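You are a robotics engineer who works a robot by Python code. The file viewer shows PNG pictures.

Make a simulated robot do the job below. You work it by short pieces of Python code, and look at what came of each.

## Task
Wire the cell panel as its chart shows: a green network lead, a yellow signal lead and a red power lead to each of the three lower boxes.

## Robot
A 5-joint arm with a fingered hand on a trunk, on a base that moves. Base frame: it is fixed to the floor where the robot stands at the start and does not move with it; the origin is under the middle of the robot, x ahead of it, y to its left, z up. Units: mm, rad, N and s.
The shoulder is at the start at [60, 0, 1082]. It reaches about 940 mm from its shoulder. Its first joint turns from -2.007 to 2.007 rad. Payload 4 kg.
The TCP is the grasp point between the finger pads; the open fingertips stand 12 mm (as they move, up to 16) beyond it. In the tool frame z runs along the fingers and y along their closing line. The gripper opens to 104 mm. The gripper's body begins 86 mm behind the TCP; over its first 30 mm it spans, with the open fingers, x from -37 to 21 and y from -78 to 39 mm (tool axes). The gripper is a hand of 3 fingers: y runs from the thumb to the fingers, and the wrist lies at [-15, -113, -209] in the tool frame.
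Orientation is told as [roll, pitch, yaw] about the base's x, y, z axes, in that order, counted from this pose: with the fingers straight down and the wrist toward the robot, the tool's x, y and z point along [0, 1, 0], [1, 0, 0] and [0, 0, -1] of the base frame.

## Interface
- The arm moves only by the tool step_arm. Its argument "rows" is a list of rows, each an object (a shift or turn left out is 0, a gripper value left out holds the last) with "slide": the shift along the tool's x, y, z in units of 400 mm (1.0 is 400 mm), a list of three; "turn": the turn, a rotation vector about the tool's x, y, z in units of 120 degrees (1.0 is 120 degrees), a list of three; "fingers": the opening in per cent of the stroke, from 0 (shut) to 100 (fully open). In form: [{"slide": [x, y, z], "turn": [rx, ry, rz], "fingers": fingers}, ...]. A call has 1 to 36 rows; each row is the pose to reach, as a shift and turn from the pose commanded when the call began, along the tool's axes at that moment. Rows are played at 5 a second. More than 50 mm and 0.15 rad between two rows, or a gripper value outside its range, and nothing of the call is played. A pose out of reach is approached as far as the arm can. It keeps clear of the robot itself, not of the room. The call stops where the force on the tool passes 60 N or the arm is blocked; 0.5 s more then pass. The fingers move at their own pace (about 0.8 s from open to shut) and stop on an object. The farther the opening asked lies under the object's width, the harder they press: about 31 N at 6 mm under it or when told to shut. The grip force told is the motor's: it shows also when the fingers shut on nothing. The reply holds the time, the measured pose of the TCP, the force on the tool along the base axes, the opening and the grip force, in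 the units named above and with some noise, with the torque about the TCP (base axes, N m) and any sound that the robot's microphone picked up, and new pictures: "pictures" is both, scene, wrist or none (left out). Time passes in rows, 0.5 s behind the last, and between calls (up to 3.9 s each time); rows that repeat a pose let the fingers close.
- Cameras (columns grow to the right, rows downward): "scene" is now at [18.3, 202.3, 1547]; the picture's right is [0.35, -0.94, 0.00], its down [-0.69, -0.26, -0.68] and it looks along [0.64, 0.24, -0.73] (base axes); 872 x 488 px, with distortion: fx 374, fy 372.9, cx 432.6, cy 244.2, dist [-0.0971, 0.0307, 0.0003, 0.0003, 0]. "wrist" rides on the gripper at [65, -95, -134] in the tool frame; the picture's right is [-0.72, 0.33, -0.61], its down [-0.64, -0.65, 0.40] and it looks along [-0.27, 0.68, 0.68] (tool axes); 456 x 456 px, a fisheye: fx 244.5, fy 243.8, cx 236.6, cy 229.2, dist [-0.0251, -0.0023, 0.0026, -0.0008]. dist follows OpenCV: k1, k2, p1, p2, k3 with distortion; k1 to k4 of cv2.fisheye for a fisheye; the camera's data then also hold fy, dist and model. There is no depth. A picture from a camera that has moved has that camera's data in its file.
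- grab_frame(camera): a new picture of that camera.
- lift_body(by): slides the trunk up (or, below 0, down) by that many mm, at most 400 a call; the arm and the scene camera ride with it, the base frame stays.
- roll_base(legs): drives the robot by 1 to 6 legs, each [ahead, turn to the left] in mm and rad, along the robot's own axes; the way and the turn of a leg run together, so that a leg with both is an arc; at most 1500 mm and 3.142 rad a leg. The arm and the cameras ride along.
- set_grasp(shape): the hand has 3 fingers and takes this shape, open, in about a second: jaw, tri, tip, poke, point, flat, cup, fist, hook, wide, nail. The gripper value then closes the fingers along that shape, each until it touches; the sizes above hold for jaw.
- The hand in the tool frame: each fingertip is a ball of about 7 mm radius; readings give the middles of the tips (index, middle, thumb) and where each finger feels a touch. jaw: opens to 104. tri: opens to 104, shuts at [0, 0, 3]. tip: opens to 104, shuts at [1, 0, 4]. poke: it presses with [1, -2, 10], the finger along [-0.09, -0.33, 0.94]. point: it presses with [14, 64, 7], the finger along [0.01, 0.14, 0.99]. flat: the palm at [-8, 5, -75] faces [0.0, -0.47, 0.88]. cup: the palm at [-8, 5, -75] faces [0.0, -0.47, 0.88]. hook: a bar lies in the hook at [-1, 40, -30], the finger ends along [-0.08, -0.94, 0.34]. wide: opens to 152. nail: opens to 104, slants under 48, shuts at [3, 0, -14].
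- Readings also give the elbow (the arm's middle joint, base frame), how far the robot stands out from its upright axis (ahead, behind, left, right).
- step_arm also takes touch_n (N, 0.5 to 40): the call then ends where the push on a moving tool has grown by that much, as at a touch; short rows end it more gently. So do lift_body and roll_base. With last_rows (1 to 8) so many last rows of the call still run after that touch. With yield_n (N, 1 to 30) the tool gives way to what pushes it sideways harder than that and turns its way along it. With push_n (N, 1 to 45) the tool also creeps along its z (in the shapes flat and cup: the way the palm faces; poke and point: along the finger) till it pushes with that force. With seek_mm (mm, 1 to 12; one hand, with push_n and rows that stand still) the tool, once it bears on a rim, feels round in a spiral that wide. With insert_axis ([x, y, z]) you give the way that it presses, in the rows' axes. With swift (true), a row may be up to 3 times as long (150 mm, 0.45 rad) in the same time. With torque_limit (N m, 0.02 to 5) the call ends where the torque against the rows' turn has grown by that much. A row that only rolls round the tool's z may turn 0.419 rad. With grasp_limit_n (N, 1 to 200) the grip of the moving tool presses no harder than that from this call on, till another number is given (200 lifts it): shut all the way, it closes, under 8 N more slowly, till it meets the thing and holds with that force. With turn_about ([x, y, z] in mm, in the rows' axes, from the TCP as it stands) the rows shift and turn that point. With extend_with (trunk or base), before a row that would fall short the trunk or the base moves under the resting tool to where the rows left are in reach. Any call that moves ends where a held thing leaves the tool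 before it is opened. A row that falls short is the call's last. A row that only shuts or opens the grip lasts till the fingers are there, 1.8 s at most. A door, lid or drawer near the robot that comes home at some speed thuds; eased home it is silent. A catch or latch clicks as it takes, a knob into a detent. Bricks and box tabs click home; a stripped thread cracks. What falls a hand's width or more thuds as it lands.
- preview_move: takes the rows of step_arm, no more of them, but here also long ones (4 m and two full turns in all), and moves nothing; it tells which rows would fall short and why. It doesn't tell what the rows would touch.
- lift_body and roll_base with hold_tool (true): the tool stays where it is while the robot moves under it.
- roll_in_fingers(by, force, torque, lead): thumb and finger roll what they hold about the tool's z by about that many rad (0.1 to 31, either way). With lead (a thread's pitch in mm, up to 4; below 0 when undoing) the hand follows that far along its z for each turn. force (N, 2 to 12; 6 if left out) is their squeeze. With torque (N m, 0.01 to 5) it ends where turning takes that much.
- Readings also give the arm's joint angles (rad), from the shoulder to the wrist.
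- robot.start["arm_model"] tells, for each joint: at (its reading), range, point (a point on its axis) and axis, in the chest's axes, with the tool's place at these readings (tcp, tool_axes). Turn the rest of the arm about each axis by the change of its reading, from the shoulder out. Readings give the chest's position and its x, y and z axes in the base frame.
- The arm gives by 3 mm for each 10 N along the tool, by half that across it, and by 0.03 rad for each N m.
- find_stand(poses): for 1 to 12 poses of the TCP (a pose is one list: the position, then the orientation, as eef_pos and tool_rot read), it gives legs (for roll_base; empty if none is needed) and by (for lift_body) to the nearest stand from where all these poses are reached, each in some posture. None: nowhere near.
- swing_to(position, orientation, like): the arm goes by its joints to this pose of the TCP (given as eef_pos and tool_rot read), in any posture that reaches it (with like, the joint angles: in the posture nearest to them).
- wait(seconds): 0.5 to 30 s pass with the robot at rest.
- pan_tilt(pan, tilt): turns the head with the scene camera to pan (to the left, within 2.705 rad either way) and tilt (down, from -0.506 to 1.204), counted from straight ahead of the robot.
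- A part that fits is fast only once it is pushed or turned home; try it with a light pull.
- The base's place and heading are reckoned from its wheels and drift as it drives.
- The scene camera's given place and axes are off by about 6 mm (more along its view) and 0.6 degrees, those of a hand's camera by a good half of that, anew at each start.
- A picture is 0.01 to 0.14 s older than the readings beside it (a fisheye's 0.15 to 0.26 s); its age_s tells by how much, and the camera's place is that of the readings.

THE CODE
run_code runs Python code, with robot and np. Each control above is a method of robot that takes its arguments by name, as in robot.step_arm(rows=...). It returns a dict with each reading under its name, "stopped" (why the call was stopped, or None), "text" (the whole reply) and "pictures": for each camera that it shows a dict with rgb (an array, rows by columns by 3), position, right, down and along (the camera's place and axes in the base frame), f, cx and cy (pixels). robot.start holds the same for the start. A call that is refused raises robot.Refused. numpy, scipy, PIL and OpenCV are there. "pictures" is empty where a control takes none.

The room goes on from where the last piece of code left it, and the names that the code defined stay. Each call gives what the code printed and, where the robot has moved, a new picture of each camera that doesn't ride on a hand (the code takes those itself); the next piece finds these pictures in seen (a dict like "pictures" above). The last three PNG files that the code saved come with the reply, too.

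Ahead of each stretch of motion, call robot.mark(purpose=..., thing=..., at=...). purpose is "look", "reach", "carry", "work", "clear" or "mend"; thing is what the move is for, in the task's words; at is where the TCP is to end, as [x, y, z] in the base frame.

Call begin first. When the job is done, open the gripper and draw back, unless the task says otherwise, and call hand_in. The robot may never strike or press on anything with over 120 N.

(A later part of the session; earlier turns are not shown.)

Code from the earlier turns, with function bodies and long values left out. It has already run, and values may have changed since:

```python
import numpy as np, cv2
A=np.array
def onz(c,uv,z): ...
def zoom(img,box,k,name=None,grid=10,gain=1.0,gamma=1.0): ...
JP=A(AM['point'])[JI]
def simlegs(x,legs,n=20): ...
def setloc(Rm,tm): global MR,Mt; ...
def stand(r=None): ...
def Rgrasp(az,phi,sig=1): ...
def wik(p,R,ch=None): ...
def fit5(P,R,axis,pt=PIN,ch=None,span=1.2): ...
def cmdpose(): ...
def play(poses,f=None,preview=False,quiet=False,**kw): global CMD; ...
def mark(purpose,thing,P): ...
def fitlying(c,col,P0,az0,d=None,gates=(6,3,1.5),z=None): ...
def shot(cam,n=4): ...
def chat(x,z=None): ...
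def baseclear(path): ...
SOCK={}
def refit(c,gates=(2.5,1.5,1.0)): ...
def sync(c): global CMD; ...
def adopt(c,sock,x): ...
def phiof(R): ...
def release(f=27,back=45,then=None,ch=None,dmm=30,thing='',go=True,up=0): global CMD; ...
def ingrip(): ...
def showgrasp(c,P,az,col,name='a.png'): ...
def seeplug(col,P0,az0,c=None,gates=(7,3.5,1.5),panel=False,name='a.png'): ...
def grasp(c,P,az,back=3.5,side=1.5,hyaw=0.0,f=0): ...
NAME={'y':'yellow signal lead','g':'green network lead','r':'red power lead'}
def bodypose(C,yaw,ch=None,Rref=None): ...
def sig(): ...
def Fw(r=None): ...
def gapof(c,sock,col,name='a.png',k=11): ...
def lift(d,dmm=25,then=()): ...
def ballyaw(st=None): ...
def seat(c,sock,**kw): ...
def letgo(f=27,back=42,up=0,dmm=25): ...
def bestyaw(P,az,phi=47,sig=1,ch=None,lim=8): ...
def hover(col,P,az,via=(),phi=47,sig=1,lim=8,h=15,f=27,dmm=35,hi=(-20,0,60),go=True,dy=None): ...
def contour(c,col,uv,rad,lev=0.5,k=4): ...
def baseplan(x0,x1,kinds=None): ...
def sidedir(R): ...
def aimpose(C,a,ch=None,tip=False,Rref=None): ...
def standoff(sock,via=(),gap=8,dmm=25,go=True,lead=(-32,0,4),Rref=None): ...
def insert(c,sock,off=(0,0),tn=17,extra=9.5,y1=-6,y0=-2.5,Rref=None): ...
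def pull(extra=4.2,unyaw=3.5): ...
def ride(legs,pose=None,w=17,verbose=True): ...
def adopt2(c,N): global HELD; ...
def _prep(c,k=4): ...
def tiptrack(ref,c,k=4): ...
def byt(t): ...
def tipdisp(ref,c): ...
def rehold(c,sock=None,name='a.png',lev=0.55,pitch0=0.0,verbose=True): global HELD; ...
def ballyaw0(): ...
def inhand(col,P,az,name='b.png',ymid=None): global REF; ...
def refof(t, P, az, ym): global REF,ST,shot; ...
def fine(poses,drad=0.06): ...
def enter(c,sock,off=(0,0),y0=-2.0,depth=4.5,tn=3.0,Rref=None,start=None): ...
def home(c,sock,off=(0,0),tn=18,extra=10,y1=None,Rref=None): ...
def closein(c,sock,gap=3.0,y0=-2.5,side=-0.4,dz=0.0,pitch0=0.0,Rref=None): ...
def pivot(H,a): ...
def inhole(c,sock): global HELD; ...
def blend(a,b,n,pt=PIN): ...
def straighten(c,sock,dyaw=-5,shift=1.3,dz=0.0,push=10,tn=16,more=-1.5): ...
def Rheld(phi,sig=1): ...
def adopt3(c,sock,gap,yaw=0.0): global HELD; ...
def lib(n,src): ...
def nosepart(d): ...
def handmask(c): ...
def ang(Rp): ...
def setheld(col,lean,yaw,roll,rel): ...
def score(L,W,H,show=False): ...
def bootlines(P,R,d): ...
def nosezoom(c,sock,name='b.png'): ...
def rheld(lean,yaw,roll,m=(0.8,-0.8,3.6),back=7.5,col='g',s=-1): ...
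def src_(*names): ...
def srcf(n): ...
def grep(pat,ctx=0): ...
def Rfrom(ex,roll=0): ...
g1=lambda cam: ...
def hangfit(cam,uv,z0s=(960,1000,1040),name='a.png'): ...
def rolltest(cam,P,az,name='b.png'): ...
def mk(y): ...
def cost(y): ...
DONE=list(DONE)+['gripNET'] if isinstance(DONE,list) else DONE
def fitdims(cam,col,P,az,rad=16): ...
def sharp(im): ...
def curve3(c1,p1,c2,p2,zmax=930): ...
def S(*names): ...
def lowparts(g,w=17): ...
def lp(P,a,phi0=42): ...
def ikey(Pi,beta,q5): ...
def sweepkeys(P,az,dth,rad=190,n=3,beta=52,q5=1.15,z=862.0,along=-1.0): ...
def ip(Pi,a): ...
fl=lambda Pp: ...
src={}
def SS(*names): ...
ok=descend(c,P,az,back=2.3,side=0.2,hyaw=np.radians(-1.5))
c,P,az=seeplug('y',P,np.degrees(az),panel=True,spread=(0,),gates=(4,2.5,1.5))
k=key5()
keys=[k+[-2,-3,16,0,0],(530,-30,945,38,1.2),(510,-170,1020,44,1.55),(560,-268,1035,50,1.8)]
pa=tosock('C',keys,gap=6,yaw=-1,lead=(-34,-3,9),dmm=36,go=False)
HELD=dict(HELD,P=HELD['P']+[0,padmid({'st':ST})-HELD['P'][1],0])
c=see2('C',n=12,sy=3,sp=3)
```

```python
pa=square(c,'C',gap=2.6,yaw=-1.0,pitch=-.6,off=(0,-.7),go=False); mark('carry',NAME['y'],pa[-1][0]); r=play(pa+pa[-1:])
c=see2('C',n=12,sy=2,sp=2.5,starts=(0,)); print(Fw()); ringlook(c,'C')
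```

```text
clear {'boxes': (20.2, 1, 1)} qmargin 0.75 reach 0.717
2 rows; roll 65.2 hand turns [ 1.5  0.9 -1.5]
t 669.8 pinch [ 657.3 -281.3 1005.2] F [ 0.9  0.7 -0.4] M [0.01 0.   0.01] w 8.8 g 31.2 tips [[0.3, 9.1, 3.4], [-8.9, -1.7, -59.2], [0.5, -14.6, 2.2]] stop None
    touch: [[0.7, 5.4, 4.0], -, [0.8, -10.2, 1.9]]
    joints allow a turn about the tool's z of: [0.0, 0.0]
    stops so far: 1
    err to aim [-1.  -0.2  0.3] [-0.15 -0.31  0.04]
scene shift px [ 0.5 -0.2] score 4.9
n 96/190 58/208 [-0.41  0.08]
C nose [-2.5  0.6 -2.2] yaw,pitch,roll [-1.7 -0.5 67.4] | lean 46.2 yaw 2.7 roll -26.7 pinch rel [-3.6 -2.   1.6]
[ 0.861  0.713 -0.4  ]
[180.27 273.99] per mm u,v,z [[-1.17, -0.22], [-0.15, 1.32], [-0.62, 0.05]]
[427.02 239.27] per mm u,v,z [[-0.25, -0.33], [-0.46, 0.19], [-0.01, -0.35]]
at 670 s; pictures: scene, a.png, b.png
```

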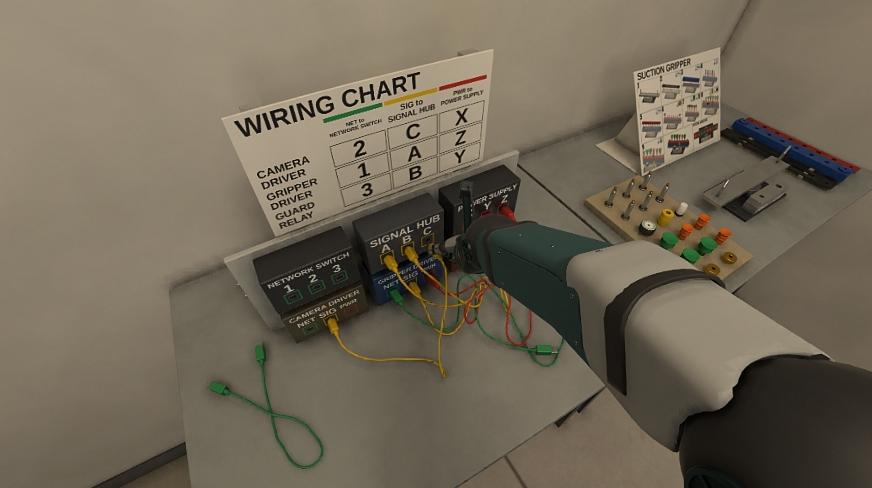

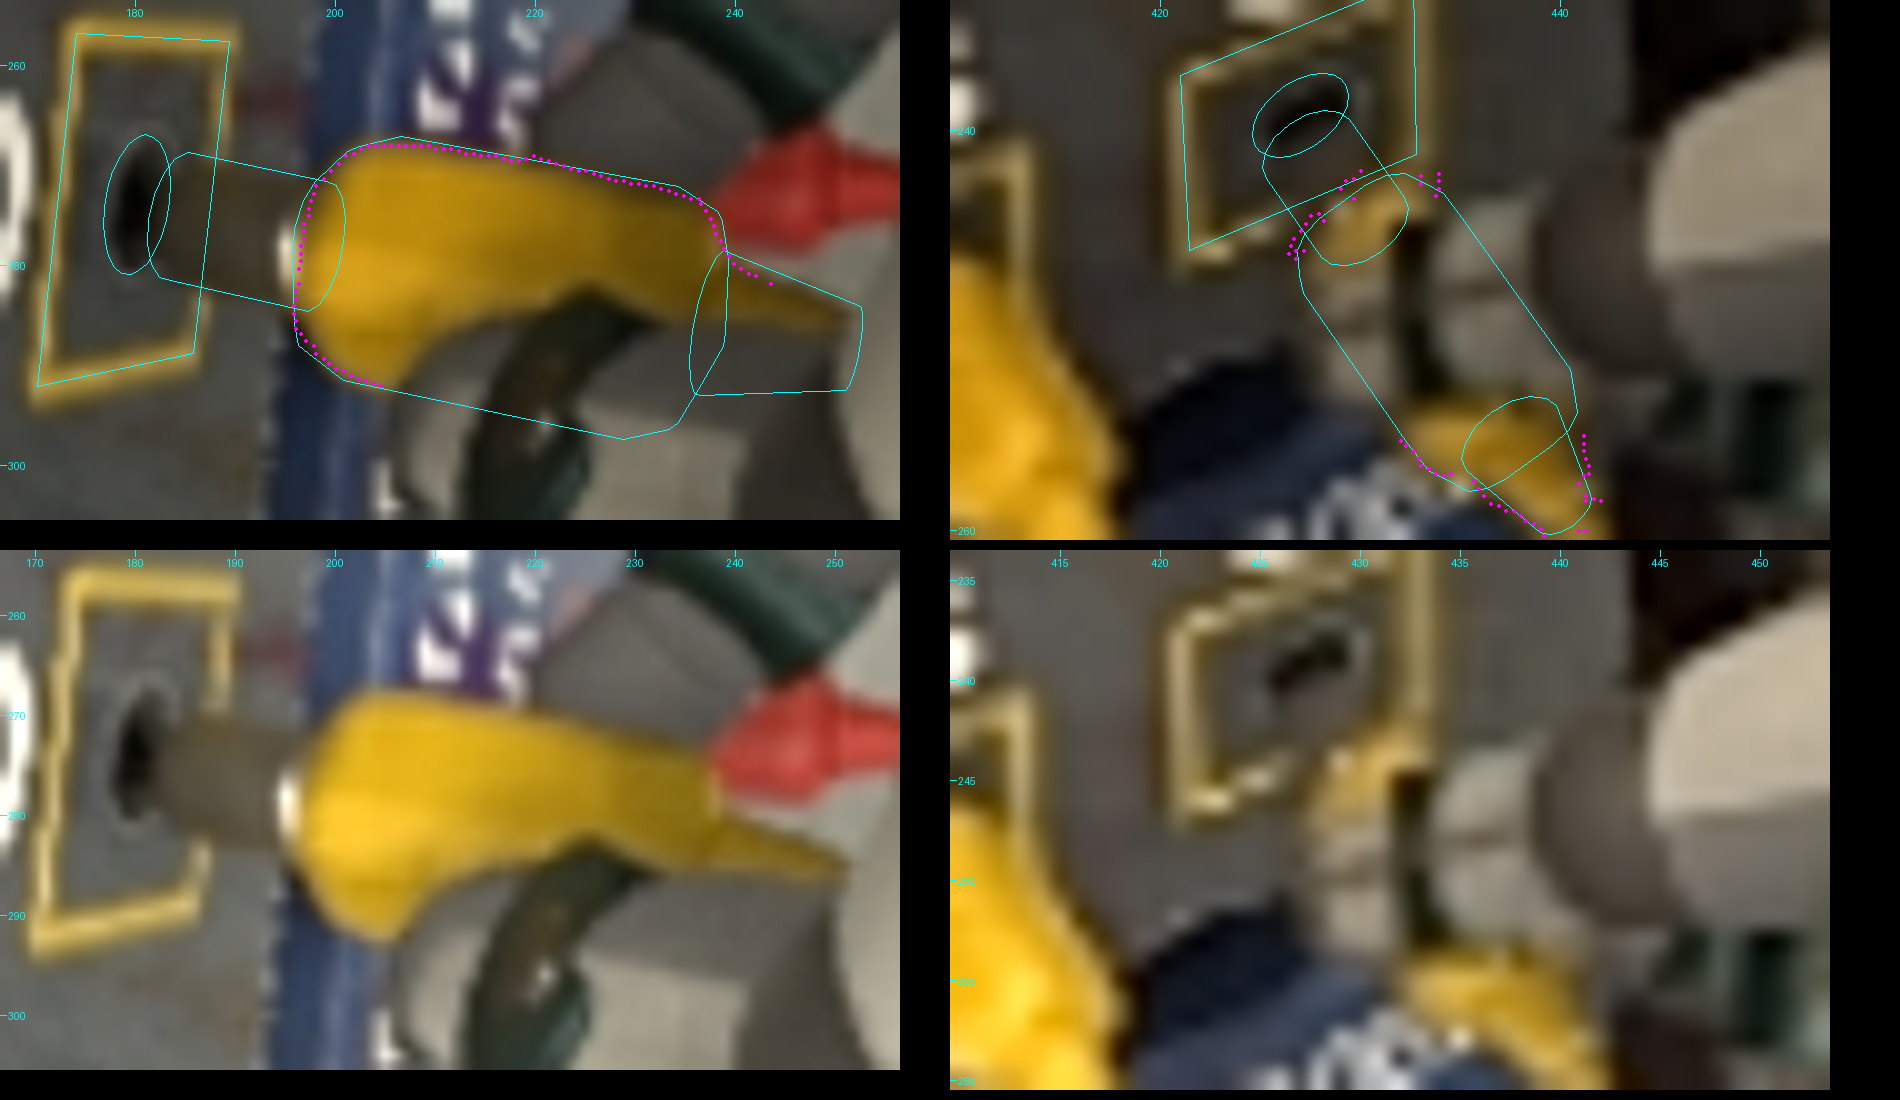

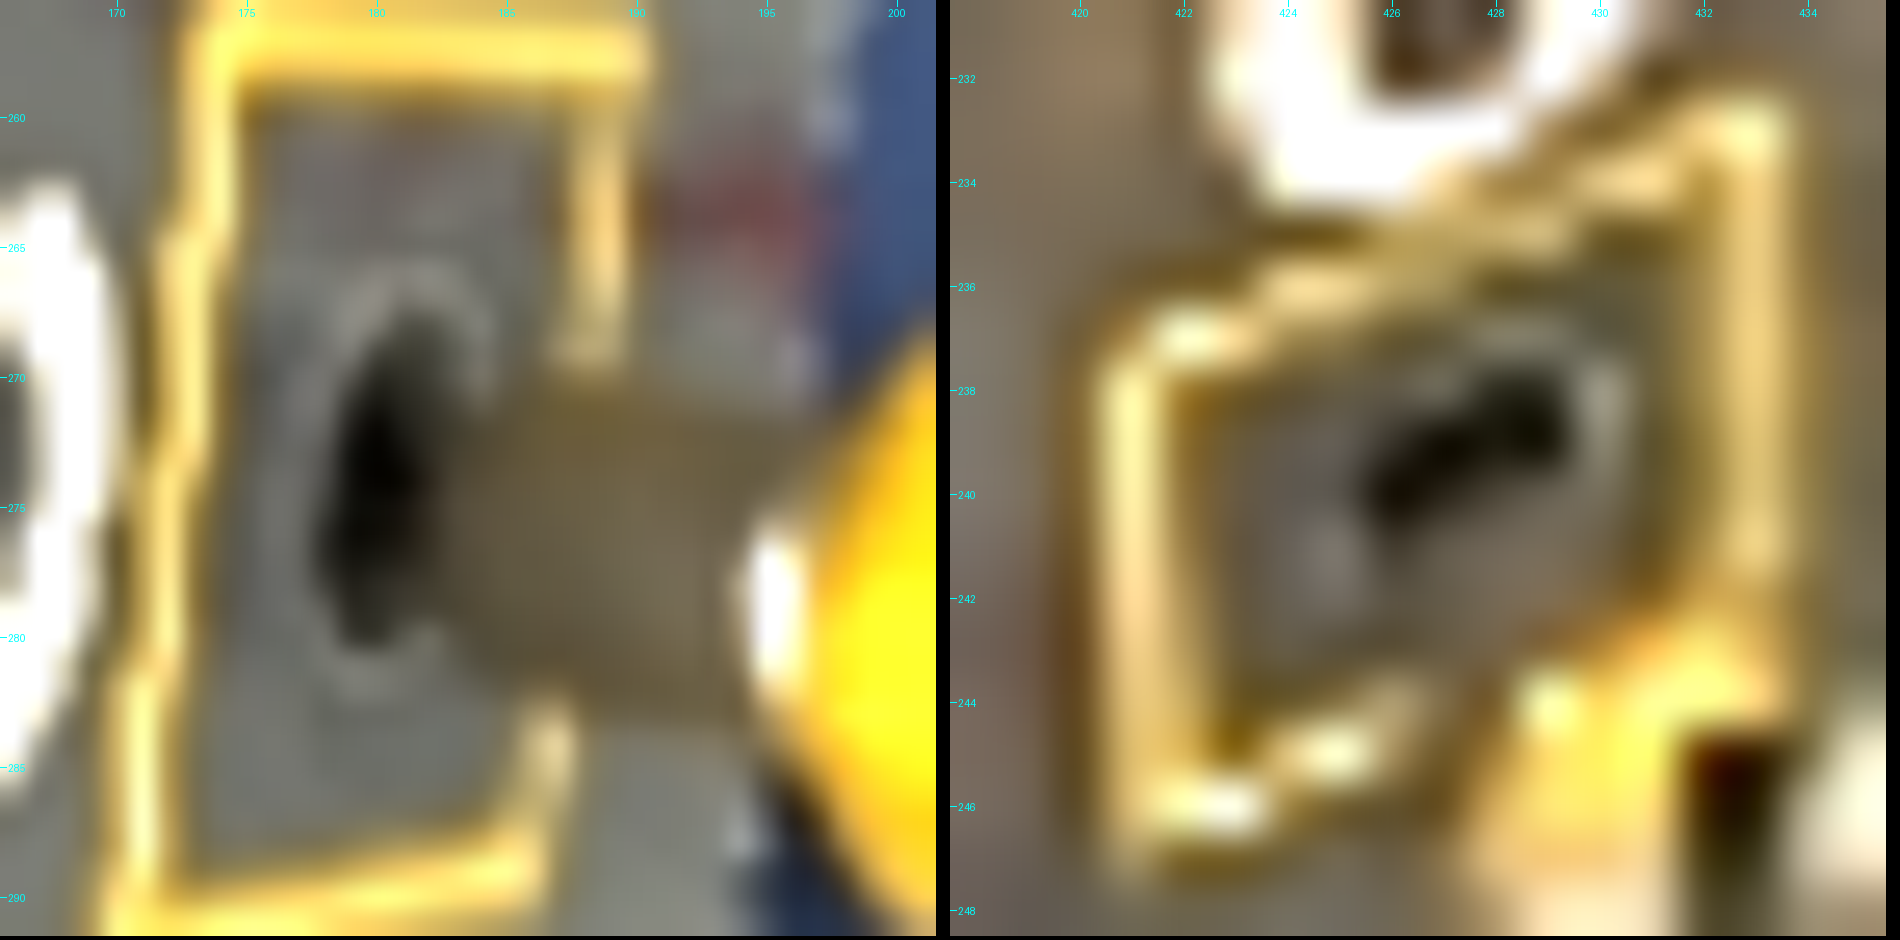

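```python
mark('work',NAME['y'],cmdpose()[0]+[14,0,0])
feed(c,-.55,.8,11)
c=see2('C',n=12,sy=2,sp=2.5,starts=(0,)); print(Fw()); ringlook(c,'C')
```

```text
hand turns [ 0.1 -0.   0.1]
t 672.9 pinch [ 665.2 -281.1 1004.5] F [0.2 0.2 0.4] M [ 0.   -0.03 -0.02] w 8.8 g 30.8 tips [[0.3, 9.1, 3.4], [-8.9, -1.7, -59.2], [0.9, -15.6, 1.9]] stop stopped in row 12: the force on the tool changed by as much as was asked; the commanded pose now lies on the row's line, as far along as the tool got
    touch: [[1.0, 5.6, 3.7], -, [0.9, -10.5, 2.3]]
    joints allow a turn about the tool's z of: [0.0, 0.0]
    stops so far: 1
    stopped in row 12: the force on the tool changed by as much as was asked; the commanded pose now lies on the row's line, as far along as the tool got
    err to aim [-3.3 -0.3 -0.1] [-0.07 -0.38 -0.11]
scene shift px [-0.1 -0.6] score 4.5
n 102/217 57/158 [-0.2   0.07]
C nose [ 4.7 -0.2 -1. ] yaw,pitch,roll [-3.4  0.7 53.3] | lean 44.4 yaw 1.9 roll -12.7 pinch rel [-3.8 -2.4  1.2]
[0.193 0.229 0.4  ]
[189.03 275.43] per mm u,v,z [[-1.21, -0.22], [-0.15, 1.33], [-0.59, 0.06]]
[427.08 239.09] per mm u,v,z [[-0.25, -0.33], [-0.46, 0.19], [-0.01, -0.35]]
at 673 s; pictures: scene, a.png, b.png
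```

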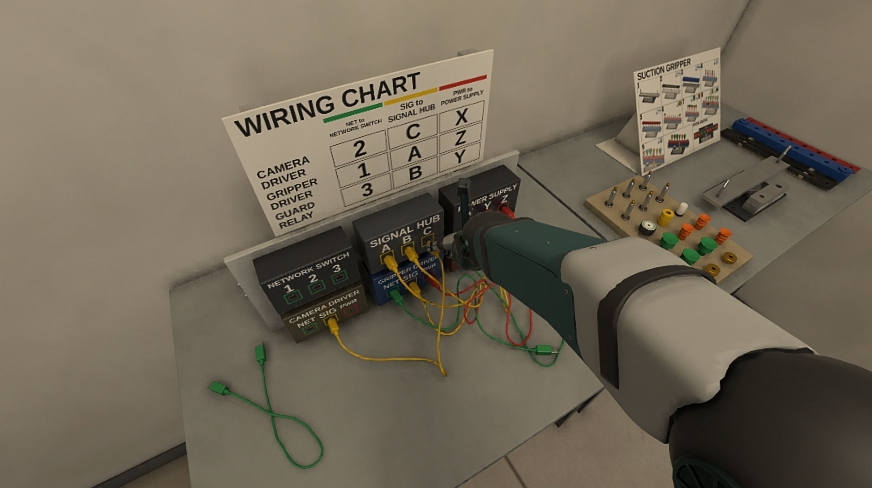

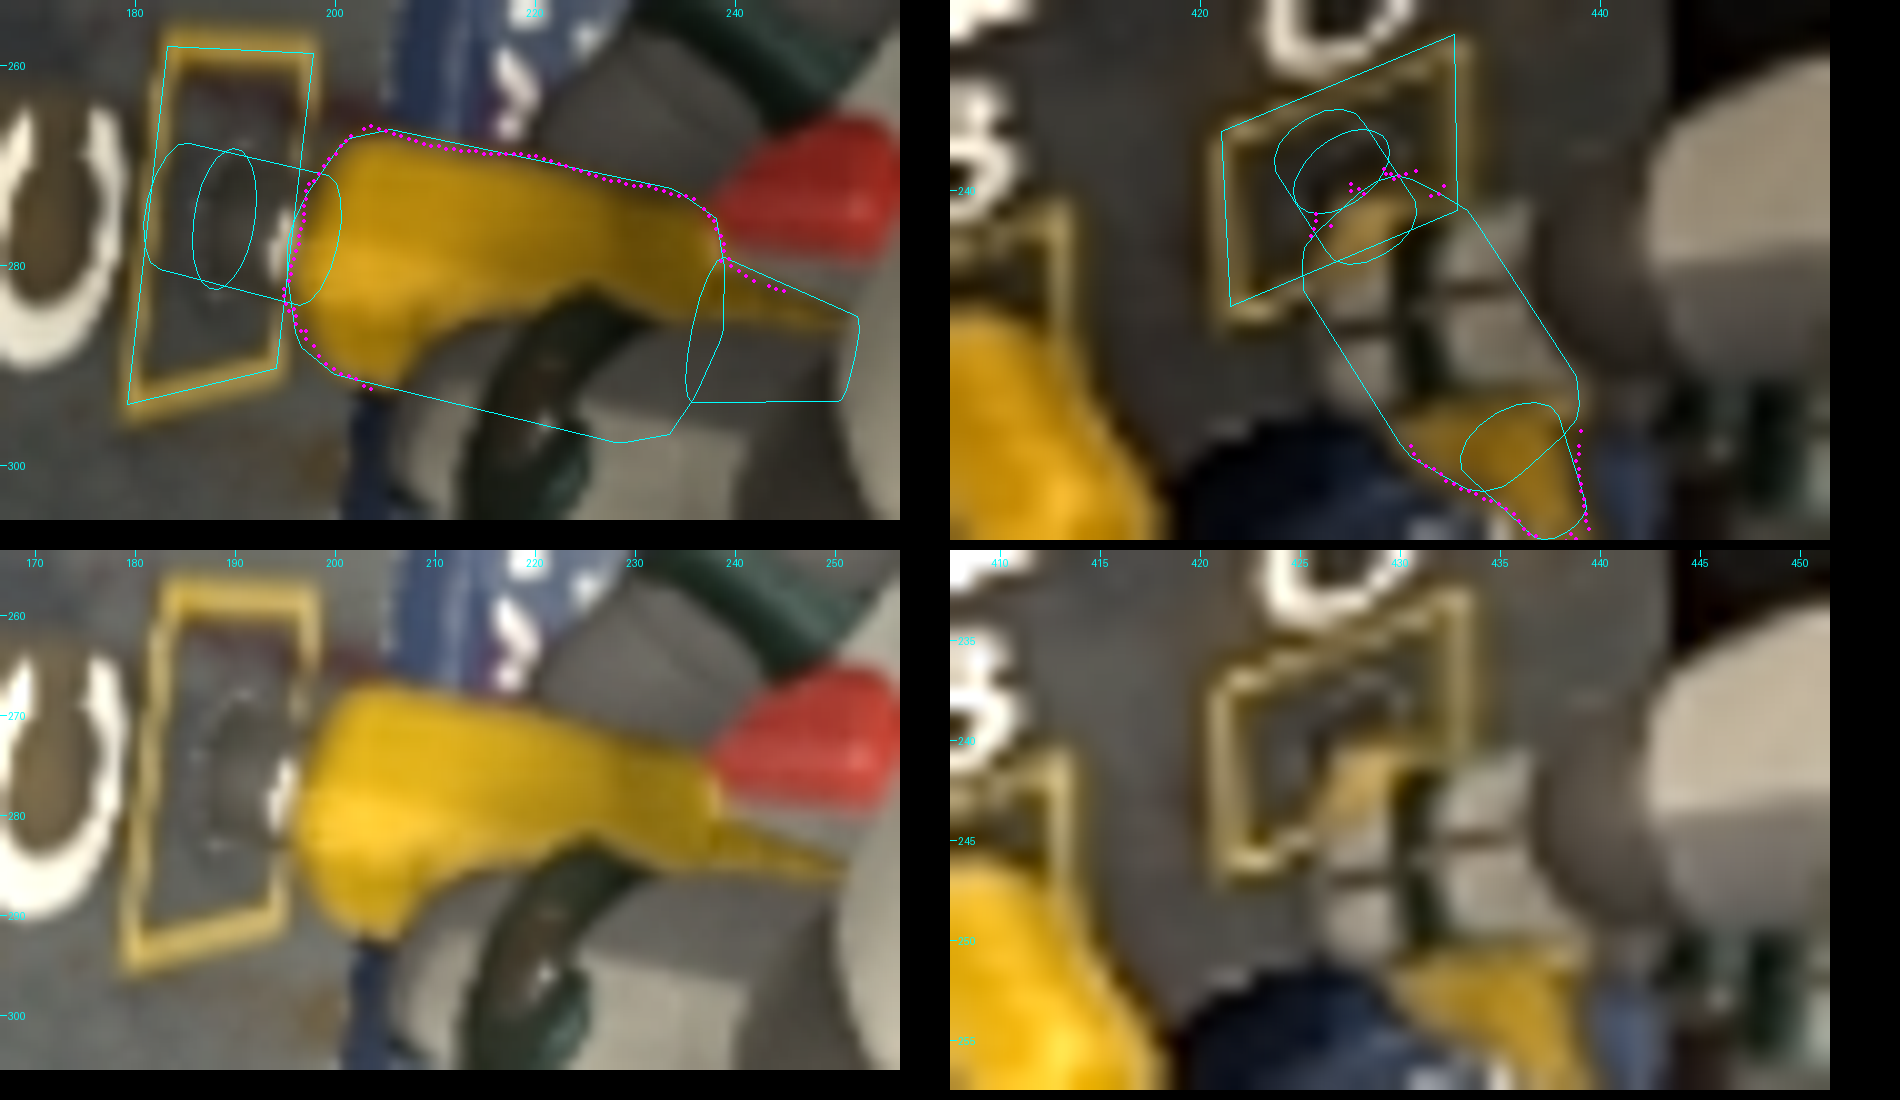

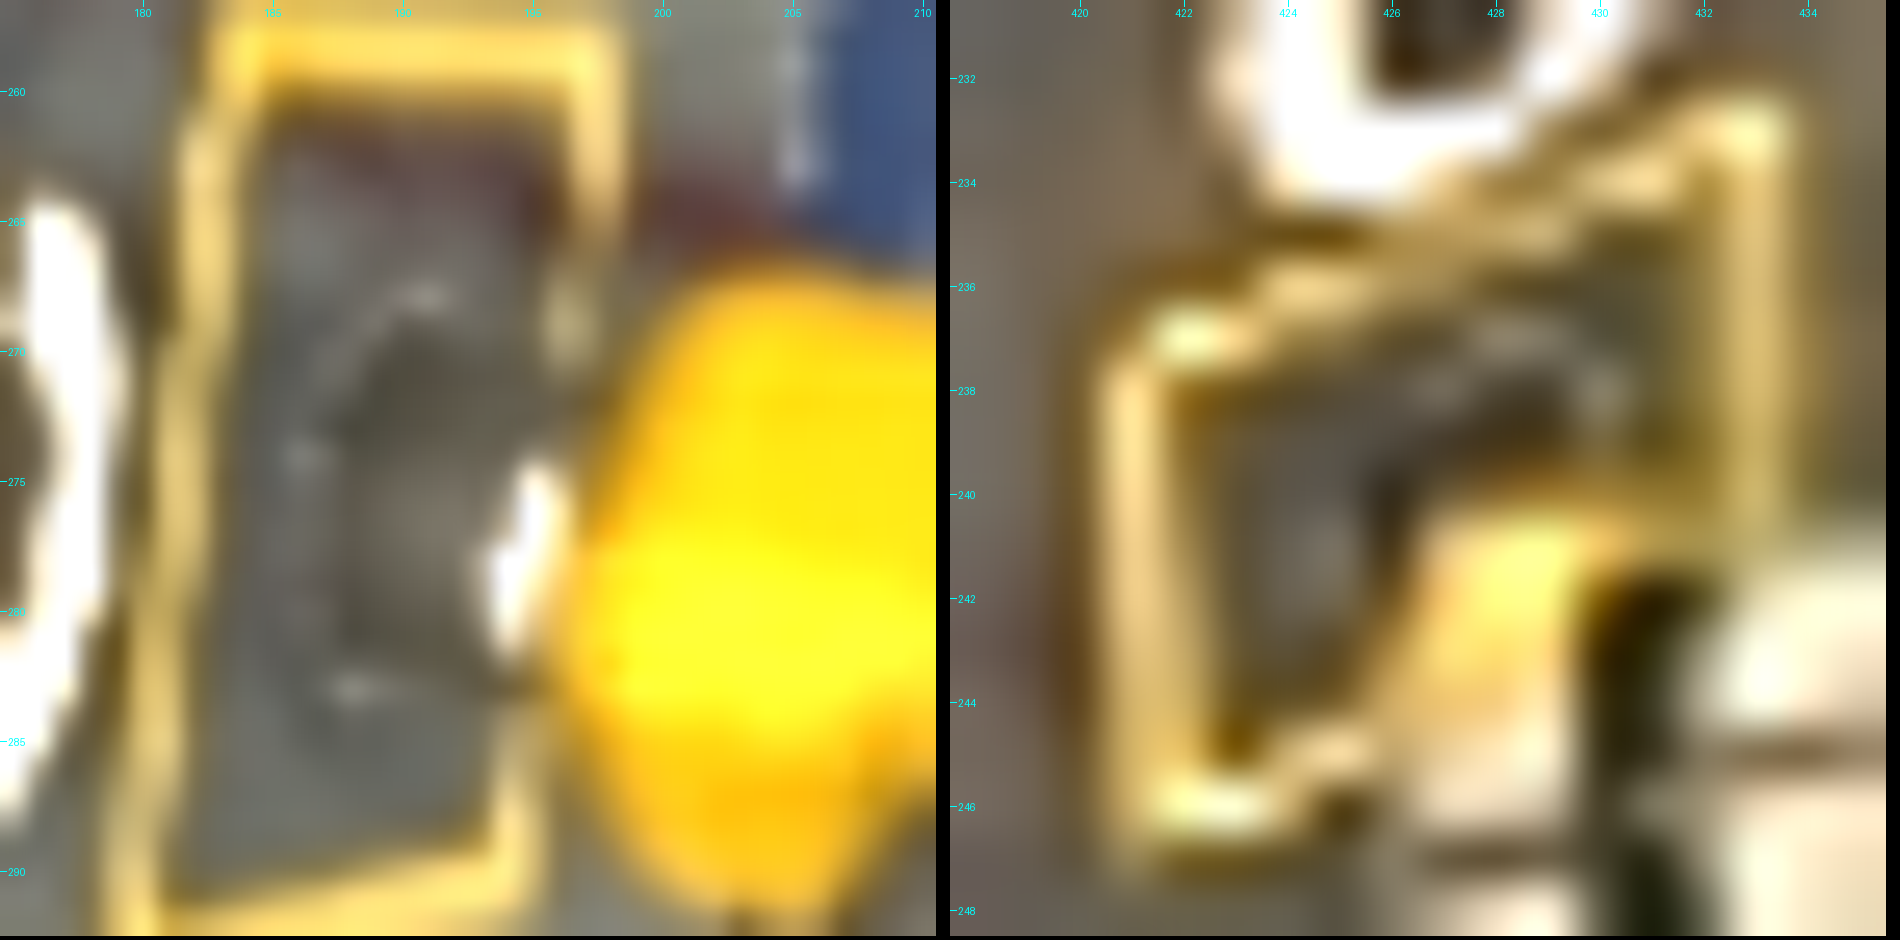

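```python
ok,c=presshome(c,'C',dv=-.8,dz=.7,turn=4.0,tn=17,L=18.1)
```

```text
hand turns [ 2.3 -0.6 -3.2]
t 675.8 pinch [ 673.7 -280.3 1005. ] F [-16.9  -1.2   2. ] M [ 0.03 -0.03  0.04] w 8.9 g 30.7 tips [[0.3, 9.1, 3.4], [-8.9, -1.7, -59.2], [-1.0, -14.4, 1.6]] stop None
    touch: [[1.7, 6.1, 3.8], -, [-1.2, -10.0, 1.4]]
    joints allow a turn about the tool's z of: [0.0, 0.0]
    heard: snap
    stops so far: 1
    err to aim [-9.2  0.6 -0.4] [ 0.03  0.3  -0.15]
snap
t 677.6 pinch [ 671.1 -279.2 1005.9] F [9.  2.5 1. ] M [ 0.01 -0.08  0.19] w 8.8 g 31.2 tips [[0.3, 9.1, 3.4], [-8.9, -1.7, -59.2], [4.1, -13.8, 1.0]] stop None
    touch: [[2.2, 4.9, 3.6], -, [4.3, -9.2, 3.4]]
    joints allow a turn about the tool's z of: [0.0, 0.0]
    stops so far: 1
    err to aim [13.2  1.3  0.5] [-0.05 -0.63  0.14]
pull [9.  2.5 1. ]
scene shift px [0.  0.4] score 4.1
n 89/238 61/196 [-0.08  0.09]
C nose [11.5 -0.  -1.1] yaw,pitch,roll [-3.1  0.6 53. ] | lean 46.1 yaw 3.0 roll -11.1 pinch rel [-6.2 -1.3  1. ]
at 678 s; pictures: scene, a.png
```

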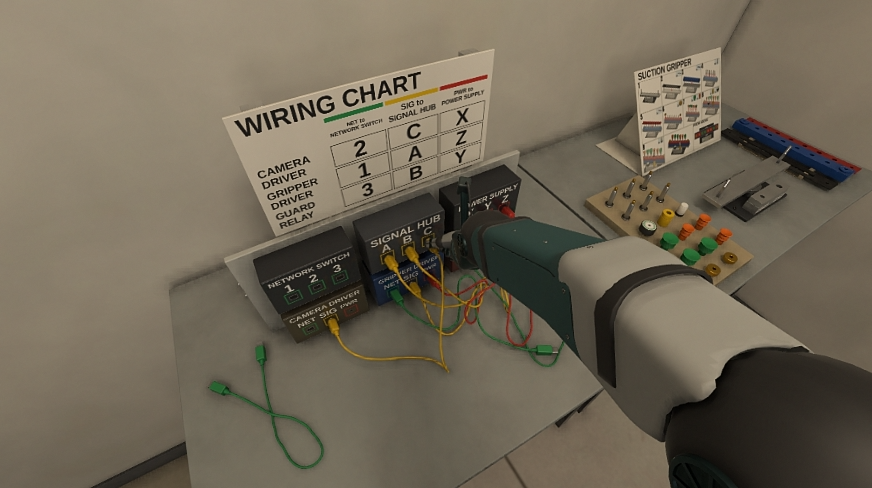

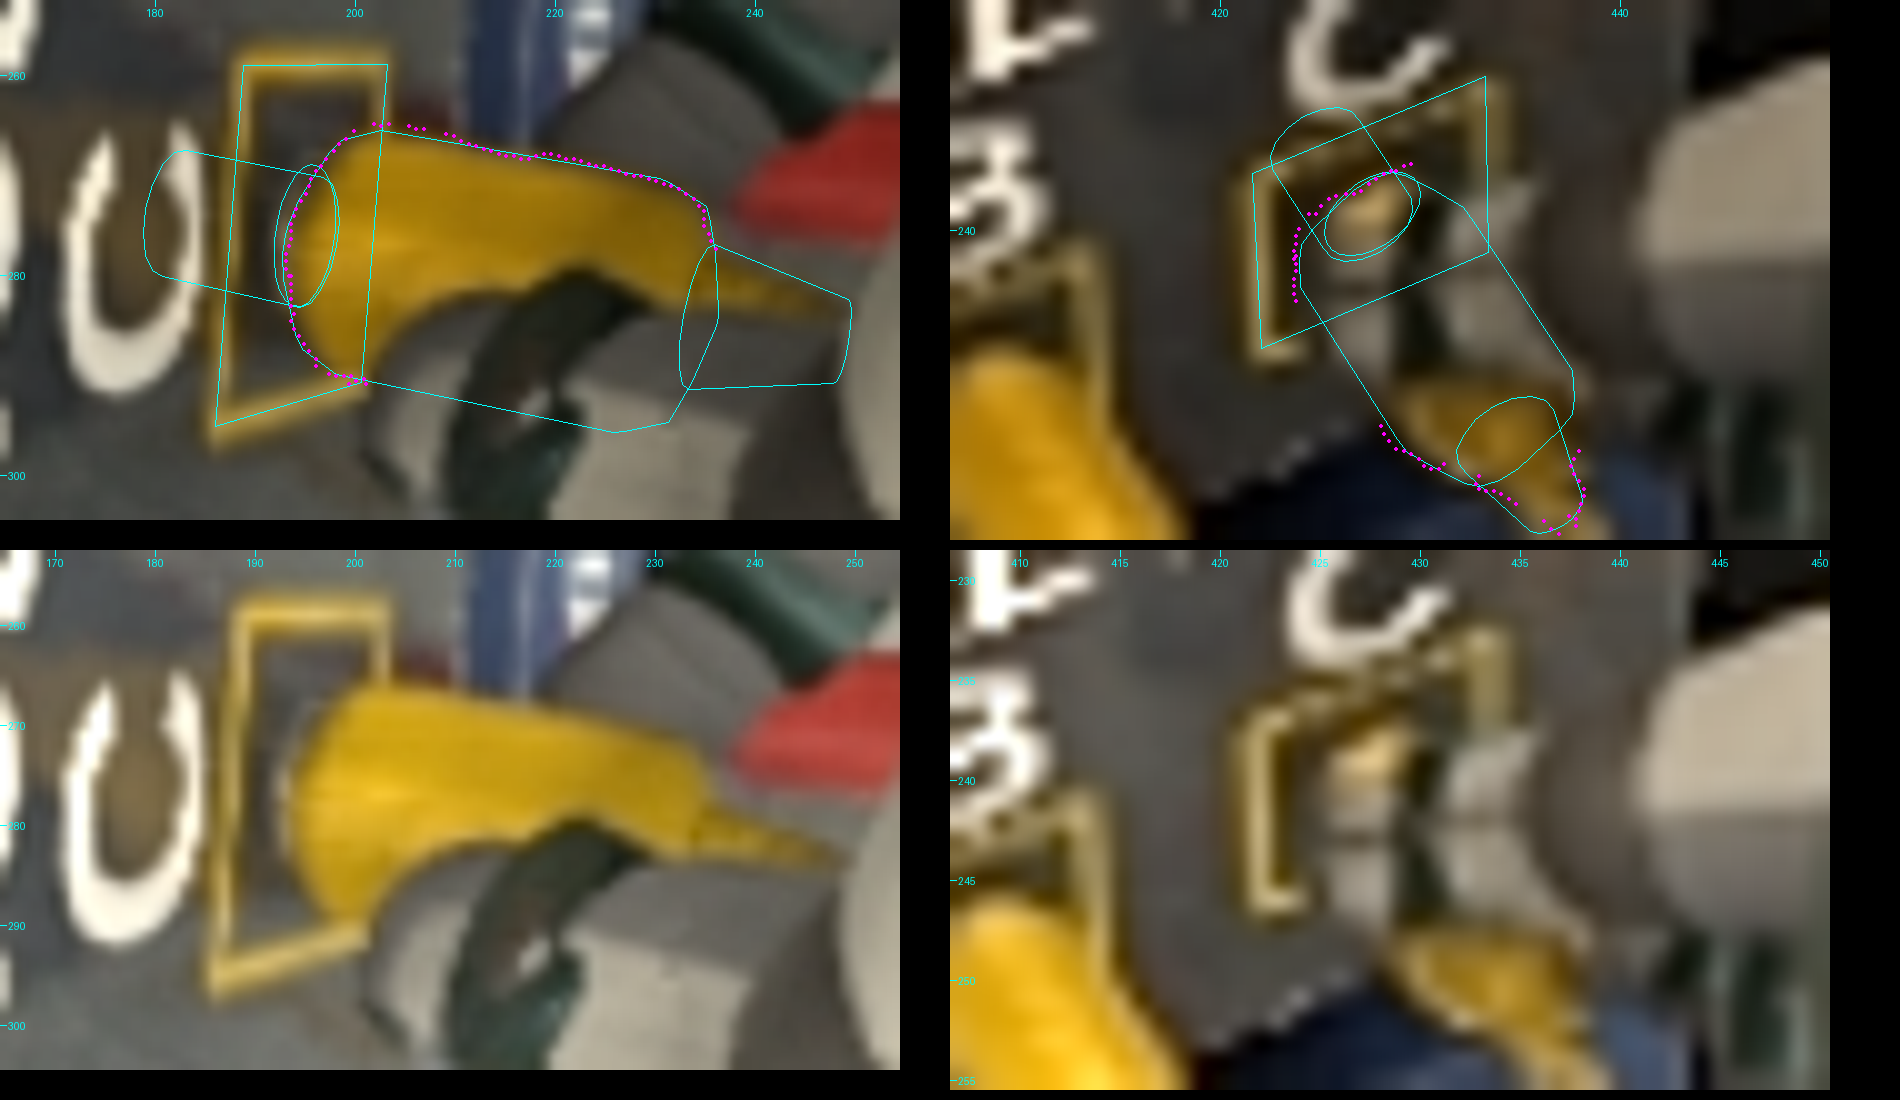

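```python
DONE.append('C')
lib(69,src['tug'][1].replace("L=(max(-F[0],0)+want)/2.4","L=max(-F[0],0)/(1.55 if CMD is not None else 1.4)+want/2.5").replace("want=5.0","want=5.5"))
cs=shot('scene',n=12); cf=scenefix(cs)
for nm,uv,a in (('G3a',(217,388),38),('G3b',(260,352),-8),('G1b',(544,349),-115)):
    P=onz(cf,A(uv,float),857); Q,a,K,e=fitlying(cf,'g',P,np.radians(a),gates=(2.5,1.5,1)); print(nm,Q.round(1),round(np.degrees(a),1),len(K),round(e,2))
x0=stand(); print(x0)
for l1,l2,t in ((-330,-330,-.75),(-340,-340,-.8),(-360,-330,-.85),(-380,-330,-.9)):
    legs=[[l1,-.1],[l2,t]]; pa=simlegs(x0,legs); x1=pa[-1]; ch=chat(x1); sh=ch[0]+ch[1]@JP[1]
    print(legs,x1[:2].round(),round(np.degrees(x1[2])),'shoulder',sh.round(),baseclear(pa),'lean',[round(levelphi(s,ch),1) for s in ('camNET','2')],'az',[round(levelaz(A(P),10,41,1,ch),1) for P in ((715,95,859),(685,185,859))])
print(list(SOCK))
```

```text
scene shift px [0.1 0.5] score 4.8
G3a [676.1 182.6 857.2] 41.1 64 0.37
G3b [707.8  95.1 857.2] -5.6 62 0.37
G1b [ 441.9 -397.5  857.2] -118.4 65 0.39
[ 20.507 -97.232  -1.433]
[[-330, -0.1], [-330, -0.75]] [ 98. 536.] -131 shoulder [  59.  490. 1079.] {'legL': 58, 'barL': 80, 'edge': 305} lean [57.6, 51.4] az [np.float64(14.9), np.float64(19.7)]
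[[-340, -0.1], [-340, -0.8]] [108. 551.] -134 shoulder [  67.  507. 1079.] {'legL': 58, 'barL': 81, 'edge': 305} lean [53.8, 48.5] az [np.float64(13.5), np.float64(18.1)]
[[-360, -0.1], [-330, -0.85]] [110. 558.] -137 shoulder [  66.  516. 1079.] {'legL': 59, 'barL': 81, 'edge': 305} lean [52.6, 47.6] az [np.float64(13.0), np.float64(17.5)]
[[-380, -0.1], [-330, -0.9]] [115. 573.] -139 shoulder [  70.  534. 1079.] {'legL': 60, 'barL': 82, 'edge': 305} lean [50.0, 45.5] az [np.float64(11.8), np.float64(16.2)]
['camNET', '1', 'camSIG', '2', 'camPWR', '3', 'gripNET', 'A', 'gripSIG', 'B', 'gripPWR', 'C', 'guardNET', 'X', 'guardSIG', 'Y', 'guardPWR', 'Z']
at 678 s; pictures: none, as the robot has not moved
```

```python
def report(legs,x0=None,socks=('camNET','2'),pts=()):
    x0=stand() if x0 is None else x0; pa=simlegs(x0,legs); x1=pa[-1]; ch=chat(x1); sh=ch[0]+ch[1]@JP[1]
    print(np.round(legs,2).tolist(),x1[:2].round(),round(np.degrees(x1[2])),'shoulder',sh[:2].round(),baseclear(pa),'lean',[round(levelphi(s,ch),1) for s in socks],'az',[round(float(levelaz(A(P),10,42,1,ch)),1) for P in pts])
    return x1
for legs in ([[-330,-.22],[-340,-.72]],[[-340,-.2],[-350,-.85]],[[-330,-.25],[-350,-.75]],[[-350,-.18],[-350,-1.0]],[[-380,-.15],[-330,-1.15]]):
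    report(legs,pts=((715,95,859),(685,185,859)))
```

```text
[[-330.0, -0.22], [-340.0, -0.72]] [154. 533.] -136 shoulder [111. 491.] {'legL': 36, 'barL': 57, 'edge': 302} lean [50.1, 45.3] az [12.0, 16.8]
[[-340.0, -0.2], [-350.0, -0.85]] [167. 542.] -142 shoulder [119. 505.] {'legL': 42, 'barL': 64, 'edge': 305} lean [47.4, 43.0] az [10.7, 15.4]
[[-330.0, -0.25], [-350.0, -0.75]] [176. 534.] -139 shoulder [131. 495.] {'legL': 26, 'barL': 48, 'edge': 292} lean [47.1, 42.8] az [10.8, 15.6]
[[-350.0, -0.18], [-350.0, -1.0]] [177. 539.] -150 shoulder [125. 509.] {'legL': 42, 'barL': 58, 'edge': 305} lean [46.2, 42.1] az [10.1, 14.8]
[[-380.0, -0.15], [-330.0, -1.15]] [170. 541.] -157 shoulder [115. 518.] {'legL': 48, 'barL': 64, 'edge': 305} lean [46.5, 42.4] az [10.1, 14.7]
at 678 s; pictures: none, as the robot has not moved
```

```python
x0=stand()
for l1,t1 in ((-340,-.22),(-370,-.22),(-400,-.22),(-400,-.15)):
    x1=simlegs(x0,[[l1,t1]])[-1]; ch=chat(x1); Rg=Rgrasp(np.radians(40),np.radians(44),1); g=fit5(A([678,183,859.]),Rg,Rg[:,1],ch=ch,span=.8)
    print(l1,t1,x1[:2].round(),round(np.degrees(x1[2])),baseclear(simlegs(x0,[[l1,t1]])),'lean',round(leanof(g[1],1),1),wik(g[0],g[1],ch)[0].round(2))
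sync(c); keys=[(604,-280,1078,56,1.7),(570,-150,1060,50,1.4),(575,-50,985,42,1.1)]
pa=letoff(keys,go=False,dmm=40); g,x1,w=ride([[-370,-.22]],pa[-1],w=27)
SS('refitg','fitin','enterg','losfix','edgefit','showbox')
```

```text
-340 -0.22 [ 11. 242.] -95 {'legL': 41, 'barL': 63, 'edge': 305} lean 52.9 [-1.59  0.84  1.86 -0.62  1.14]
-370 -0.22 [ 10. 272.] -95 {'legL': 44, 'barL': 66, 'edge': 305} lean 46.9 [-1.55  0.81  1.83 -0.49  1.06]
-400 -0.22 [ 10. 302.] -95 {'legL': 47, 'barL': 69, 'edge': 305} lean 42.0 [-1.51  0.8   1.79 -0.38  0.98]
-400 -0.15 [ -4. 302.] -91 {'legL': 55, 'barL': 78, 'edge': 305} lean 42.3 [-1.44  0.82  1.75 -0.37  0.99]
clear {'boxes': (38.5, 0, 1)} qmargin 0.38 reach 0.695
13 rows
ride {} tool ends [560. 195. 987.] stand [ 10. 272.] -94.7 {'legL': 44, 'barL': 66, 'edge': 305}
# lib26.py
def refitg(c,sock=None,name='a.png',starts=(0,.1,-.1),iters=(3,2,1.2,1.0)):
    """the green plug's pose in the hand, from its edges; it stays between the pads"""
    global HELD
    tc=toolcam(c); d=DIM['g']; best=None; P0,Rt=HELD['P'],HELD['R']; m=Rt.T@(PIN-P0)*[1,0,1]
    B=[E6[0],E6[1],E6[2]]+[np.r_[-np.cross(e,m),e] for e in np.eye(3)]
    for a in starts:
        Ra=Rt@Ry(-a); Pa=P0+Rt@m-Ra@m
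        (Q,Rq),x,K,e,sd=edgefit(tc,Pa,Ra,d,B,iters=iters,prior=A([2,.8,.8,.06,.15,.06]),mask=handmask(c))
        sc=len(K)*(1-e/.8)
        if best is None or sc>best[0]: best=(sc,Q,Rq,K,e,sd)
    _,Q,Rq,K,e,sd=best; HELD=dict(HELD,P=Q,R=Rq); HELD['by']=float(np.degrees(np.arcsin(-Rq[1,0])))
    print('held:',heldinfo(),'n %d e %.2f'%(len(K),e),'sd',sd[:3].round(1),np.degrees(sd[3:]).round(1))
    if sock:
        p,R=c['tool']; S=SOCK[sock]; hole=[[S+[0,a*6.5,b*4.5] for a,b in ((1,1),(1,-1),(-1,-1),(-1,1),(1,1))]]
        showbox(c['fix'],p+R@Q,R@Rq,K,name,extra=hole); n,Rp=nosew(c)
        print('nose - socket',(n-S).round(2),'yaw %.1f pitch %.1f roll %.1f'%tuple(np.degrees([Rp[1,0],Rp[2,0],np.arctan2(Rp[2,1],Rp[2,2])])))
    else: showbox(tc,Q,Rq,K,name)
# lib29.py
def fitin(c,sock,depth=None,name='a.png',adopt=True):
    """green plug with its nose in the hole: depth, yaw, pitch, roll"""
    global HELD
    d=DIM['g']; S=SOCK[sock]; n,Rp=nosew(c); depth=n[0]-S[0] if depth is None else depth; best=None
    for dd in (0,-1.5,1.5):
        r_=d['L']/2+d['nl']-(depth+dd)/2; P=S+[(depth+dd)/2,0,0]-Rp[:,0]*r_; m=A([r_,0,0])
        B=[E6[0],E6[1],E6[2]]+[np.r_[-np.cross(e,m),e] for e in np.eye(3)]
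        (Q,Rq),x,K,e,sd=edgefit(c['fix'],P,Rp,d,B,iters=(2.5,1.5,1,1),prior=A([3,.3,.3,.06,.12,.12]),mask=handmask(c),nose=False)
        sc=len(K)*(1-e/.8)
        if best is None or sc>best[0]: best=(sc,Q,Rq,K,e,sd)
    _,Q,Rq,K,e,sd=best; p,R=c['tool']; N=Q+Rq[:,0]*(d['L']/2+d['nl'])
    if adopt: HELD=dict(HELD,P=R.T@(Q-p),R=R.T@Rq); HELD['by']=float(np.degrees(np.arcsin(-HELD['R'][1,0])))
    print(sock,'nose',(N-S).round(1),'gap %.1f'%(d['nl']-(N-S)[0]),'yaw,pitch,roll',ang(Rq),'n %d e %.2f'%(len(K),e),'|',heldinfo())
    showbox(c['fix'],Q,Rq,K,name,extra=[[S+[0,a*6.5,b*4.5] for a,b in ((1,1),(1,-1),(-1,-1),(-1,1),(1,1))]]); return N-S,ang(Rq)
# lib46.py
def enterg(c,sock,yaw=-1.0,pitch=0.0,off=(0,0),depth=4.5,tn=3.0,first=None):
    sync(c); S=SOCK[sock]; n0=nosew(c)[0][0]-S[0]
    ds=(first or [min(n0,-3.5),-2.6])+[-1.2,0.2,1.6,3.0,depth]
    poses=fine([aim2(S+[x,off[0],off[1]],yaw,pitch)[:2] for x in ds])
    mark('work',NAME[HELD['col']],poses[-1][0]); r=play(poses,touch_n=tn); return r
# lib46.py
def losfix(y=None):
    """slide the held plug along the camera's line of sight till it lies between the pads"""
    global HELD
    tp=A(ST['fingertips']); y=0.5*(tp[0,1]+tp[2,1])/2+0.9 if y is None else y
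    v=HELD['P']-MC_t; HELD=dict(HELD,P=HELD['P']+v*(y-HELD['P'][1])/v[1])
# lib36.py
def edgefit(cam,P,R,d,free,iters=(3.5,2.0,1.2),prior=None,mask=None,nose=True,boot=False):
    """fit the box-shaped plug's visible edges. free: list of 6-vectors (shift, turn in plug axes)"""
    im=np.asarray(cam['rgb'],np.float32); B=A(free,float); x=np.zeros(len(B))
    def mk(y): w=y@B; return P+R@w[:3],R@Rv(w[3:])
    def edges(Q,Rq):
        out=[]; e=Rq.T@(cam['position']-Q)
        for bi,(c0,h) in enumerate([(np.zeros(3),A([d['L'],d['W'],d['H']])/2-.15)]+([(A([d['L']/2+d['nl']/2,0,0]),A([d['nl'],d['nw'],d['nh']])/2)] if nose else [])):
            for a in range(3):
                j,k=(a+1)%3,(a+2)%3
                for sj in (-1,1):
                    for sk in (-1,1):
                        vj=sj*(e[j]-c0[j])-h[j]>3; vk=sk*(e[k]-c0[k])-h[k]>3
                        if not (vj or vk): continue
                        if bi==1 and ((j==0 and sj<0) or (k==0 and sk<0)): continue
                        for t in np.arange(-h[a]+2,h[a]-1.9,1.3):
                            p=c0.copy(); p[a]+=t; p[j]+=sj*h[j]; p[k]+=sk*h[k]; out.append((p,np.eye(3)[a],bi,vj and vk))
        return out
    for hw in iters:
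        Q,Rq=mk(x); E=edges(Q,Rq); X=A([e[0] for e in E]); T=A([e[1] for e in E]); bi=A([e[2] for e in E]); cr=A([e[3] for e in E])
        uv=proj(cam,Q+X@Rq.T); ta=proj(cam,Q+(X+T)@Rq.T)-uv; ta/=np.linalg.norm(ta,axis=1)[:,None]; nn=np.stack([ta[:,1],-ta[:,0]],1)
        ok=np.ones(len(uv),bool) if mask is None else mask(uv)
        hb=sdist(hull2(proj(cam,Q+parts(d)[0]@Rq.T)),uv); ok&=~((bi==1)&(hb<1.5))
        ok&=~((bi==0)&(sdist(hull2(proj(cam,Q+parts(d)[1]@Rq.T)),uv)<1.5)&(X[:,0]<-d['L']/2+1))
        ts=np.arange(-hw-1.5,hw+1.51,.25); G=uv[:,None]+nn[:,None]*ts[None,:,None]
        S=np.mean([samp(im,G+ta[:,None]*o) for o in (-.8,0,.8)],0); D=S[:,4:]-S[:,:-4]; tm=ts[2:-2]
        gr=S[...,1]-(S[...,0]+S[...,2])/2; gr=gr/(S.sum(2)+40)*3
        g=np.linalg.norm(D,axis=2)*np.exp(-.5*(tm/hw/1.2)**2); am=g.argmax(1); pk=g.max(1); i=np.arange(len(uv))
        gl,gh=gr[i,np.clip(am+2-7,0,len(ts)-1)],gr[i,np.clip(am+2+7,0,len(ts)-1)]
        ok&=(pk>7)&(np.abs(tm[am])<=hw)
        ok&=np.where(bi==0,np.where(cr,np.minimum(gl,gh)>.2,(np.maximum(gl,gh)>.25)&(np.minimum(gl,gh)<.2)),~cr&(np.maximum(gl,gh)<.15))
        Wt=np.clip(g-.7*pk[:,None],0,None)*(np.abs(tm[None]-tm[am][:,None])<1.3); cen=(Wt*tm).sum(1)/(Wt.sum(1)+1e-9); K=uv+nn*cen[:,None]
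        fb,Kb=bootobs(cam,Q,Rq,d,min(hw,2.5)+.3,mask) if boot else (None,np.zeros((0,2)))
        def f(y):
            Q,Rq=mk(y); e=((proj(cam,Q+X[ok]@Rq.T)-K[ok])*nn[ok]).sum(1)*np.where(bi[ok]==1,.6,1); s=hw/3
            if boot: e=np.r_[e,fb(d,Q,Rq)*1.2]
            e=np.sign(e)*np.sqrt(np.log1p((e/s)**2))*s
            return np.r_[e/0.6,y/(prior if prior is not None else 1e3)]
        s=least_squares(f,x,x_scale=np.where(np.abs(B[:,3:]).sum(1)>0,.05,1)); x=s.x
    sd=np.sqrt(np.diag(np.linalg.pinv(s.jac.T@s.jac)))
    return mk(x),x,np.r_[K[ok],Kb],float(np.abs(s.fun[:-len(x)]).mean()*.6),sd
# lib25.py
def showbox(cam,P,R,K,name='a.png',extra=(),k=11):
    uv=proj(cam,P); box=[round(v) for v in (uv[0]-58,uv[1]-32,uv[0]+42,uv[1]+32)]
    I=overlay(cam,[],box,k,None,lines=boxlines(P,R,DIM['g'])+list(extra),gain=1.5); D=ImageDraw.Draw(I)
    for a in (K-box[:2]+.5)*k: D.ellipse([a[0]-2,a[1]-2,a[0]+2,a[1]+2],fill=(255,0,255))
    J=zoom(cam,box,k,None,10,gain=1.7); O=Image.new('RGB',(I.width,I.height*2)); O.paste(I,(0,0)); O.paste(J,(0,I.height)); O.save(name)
at 678 s; pictures: none, as the robot has not moved
```

```python
r=letoff(keys,dmm=40); print(stand()); print(DONE)
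```

```text
clear {'boxes': (38.5, 0, 1)} qmargin 0.38 reach 0.695
13 rows
t 681.6 pinch [573.8 -50.9 984.6] F [-0.9 -0.  -0.2] M [-0.01 -0.    0.  ] w 27.8 g 0.0 tips [[0.5, 20.5, 4.2], [-8.9, -3.8, -47.8], [0.5, -22.2, 2.9]] stop None
    joints allow a turn about the tool's z of: [0.0, 0.0]
    stops so far: 1
    err to aim [-1.2 -0.9 -0.4] [ 0.09  0.45 -0.37]
[ 20.261 -97.679  -1.433]
['camSIG', 'gripSIG', 'guardSIG', 'guardNET', 'gripNET', 'gripPWR', 'guardPWR', 'Y', 'Z', 'A', 'B', 'C']
at 682 s; pictures: scene
```

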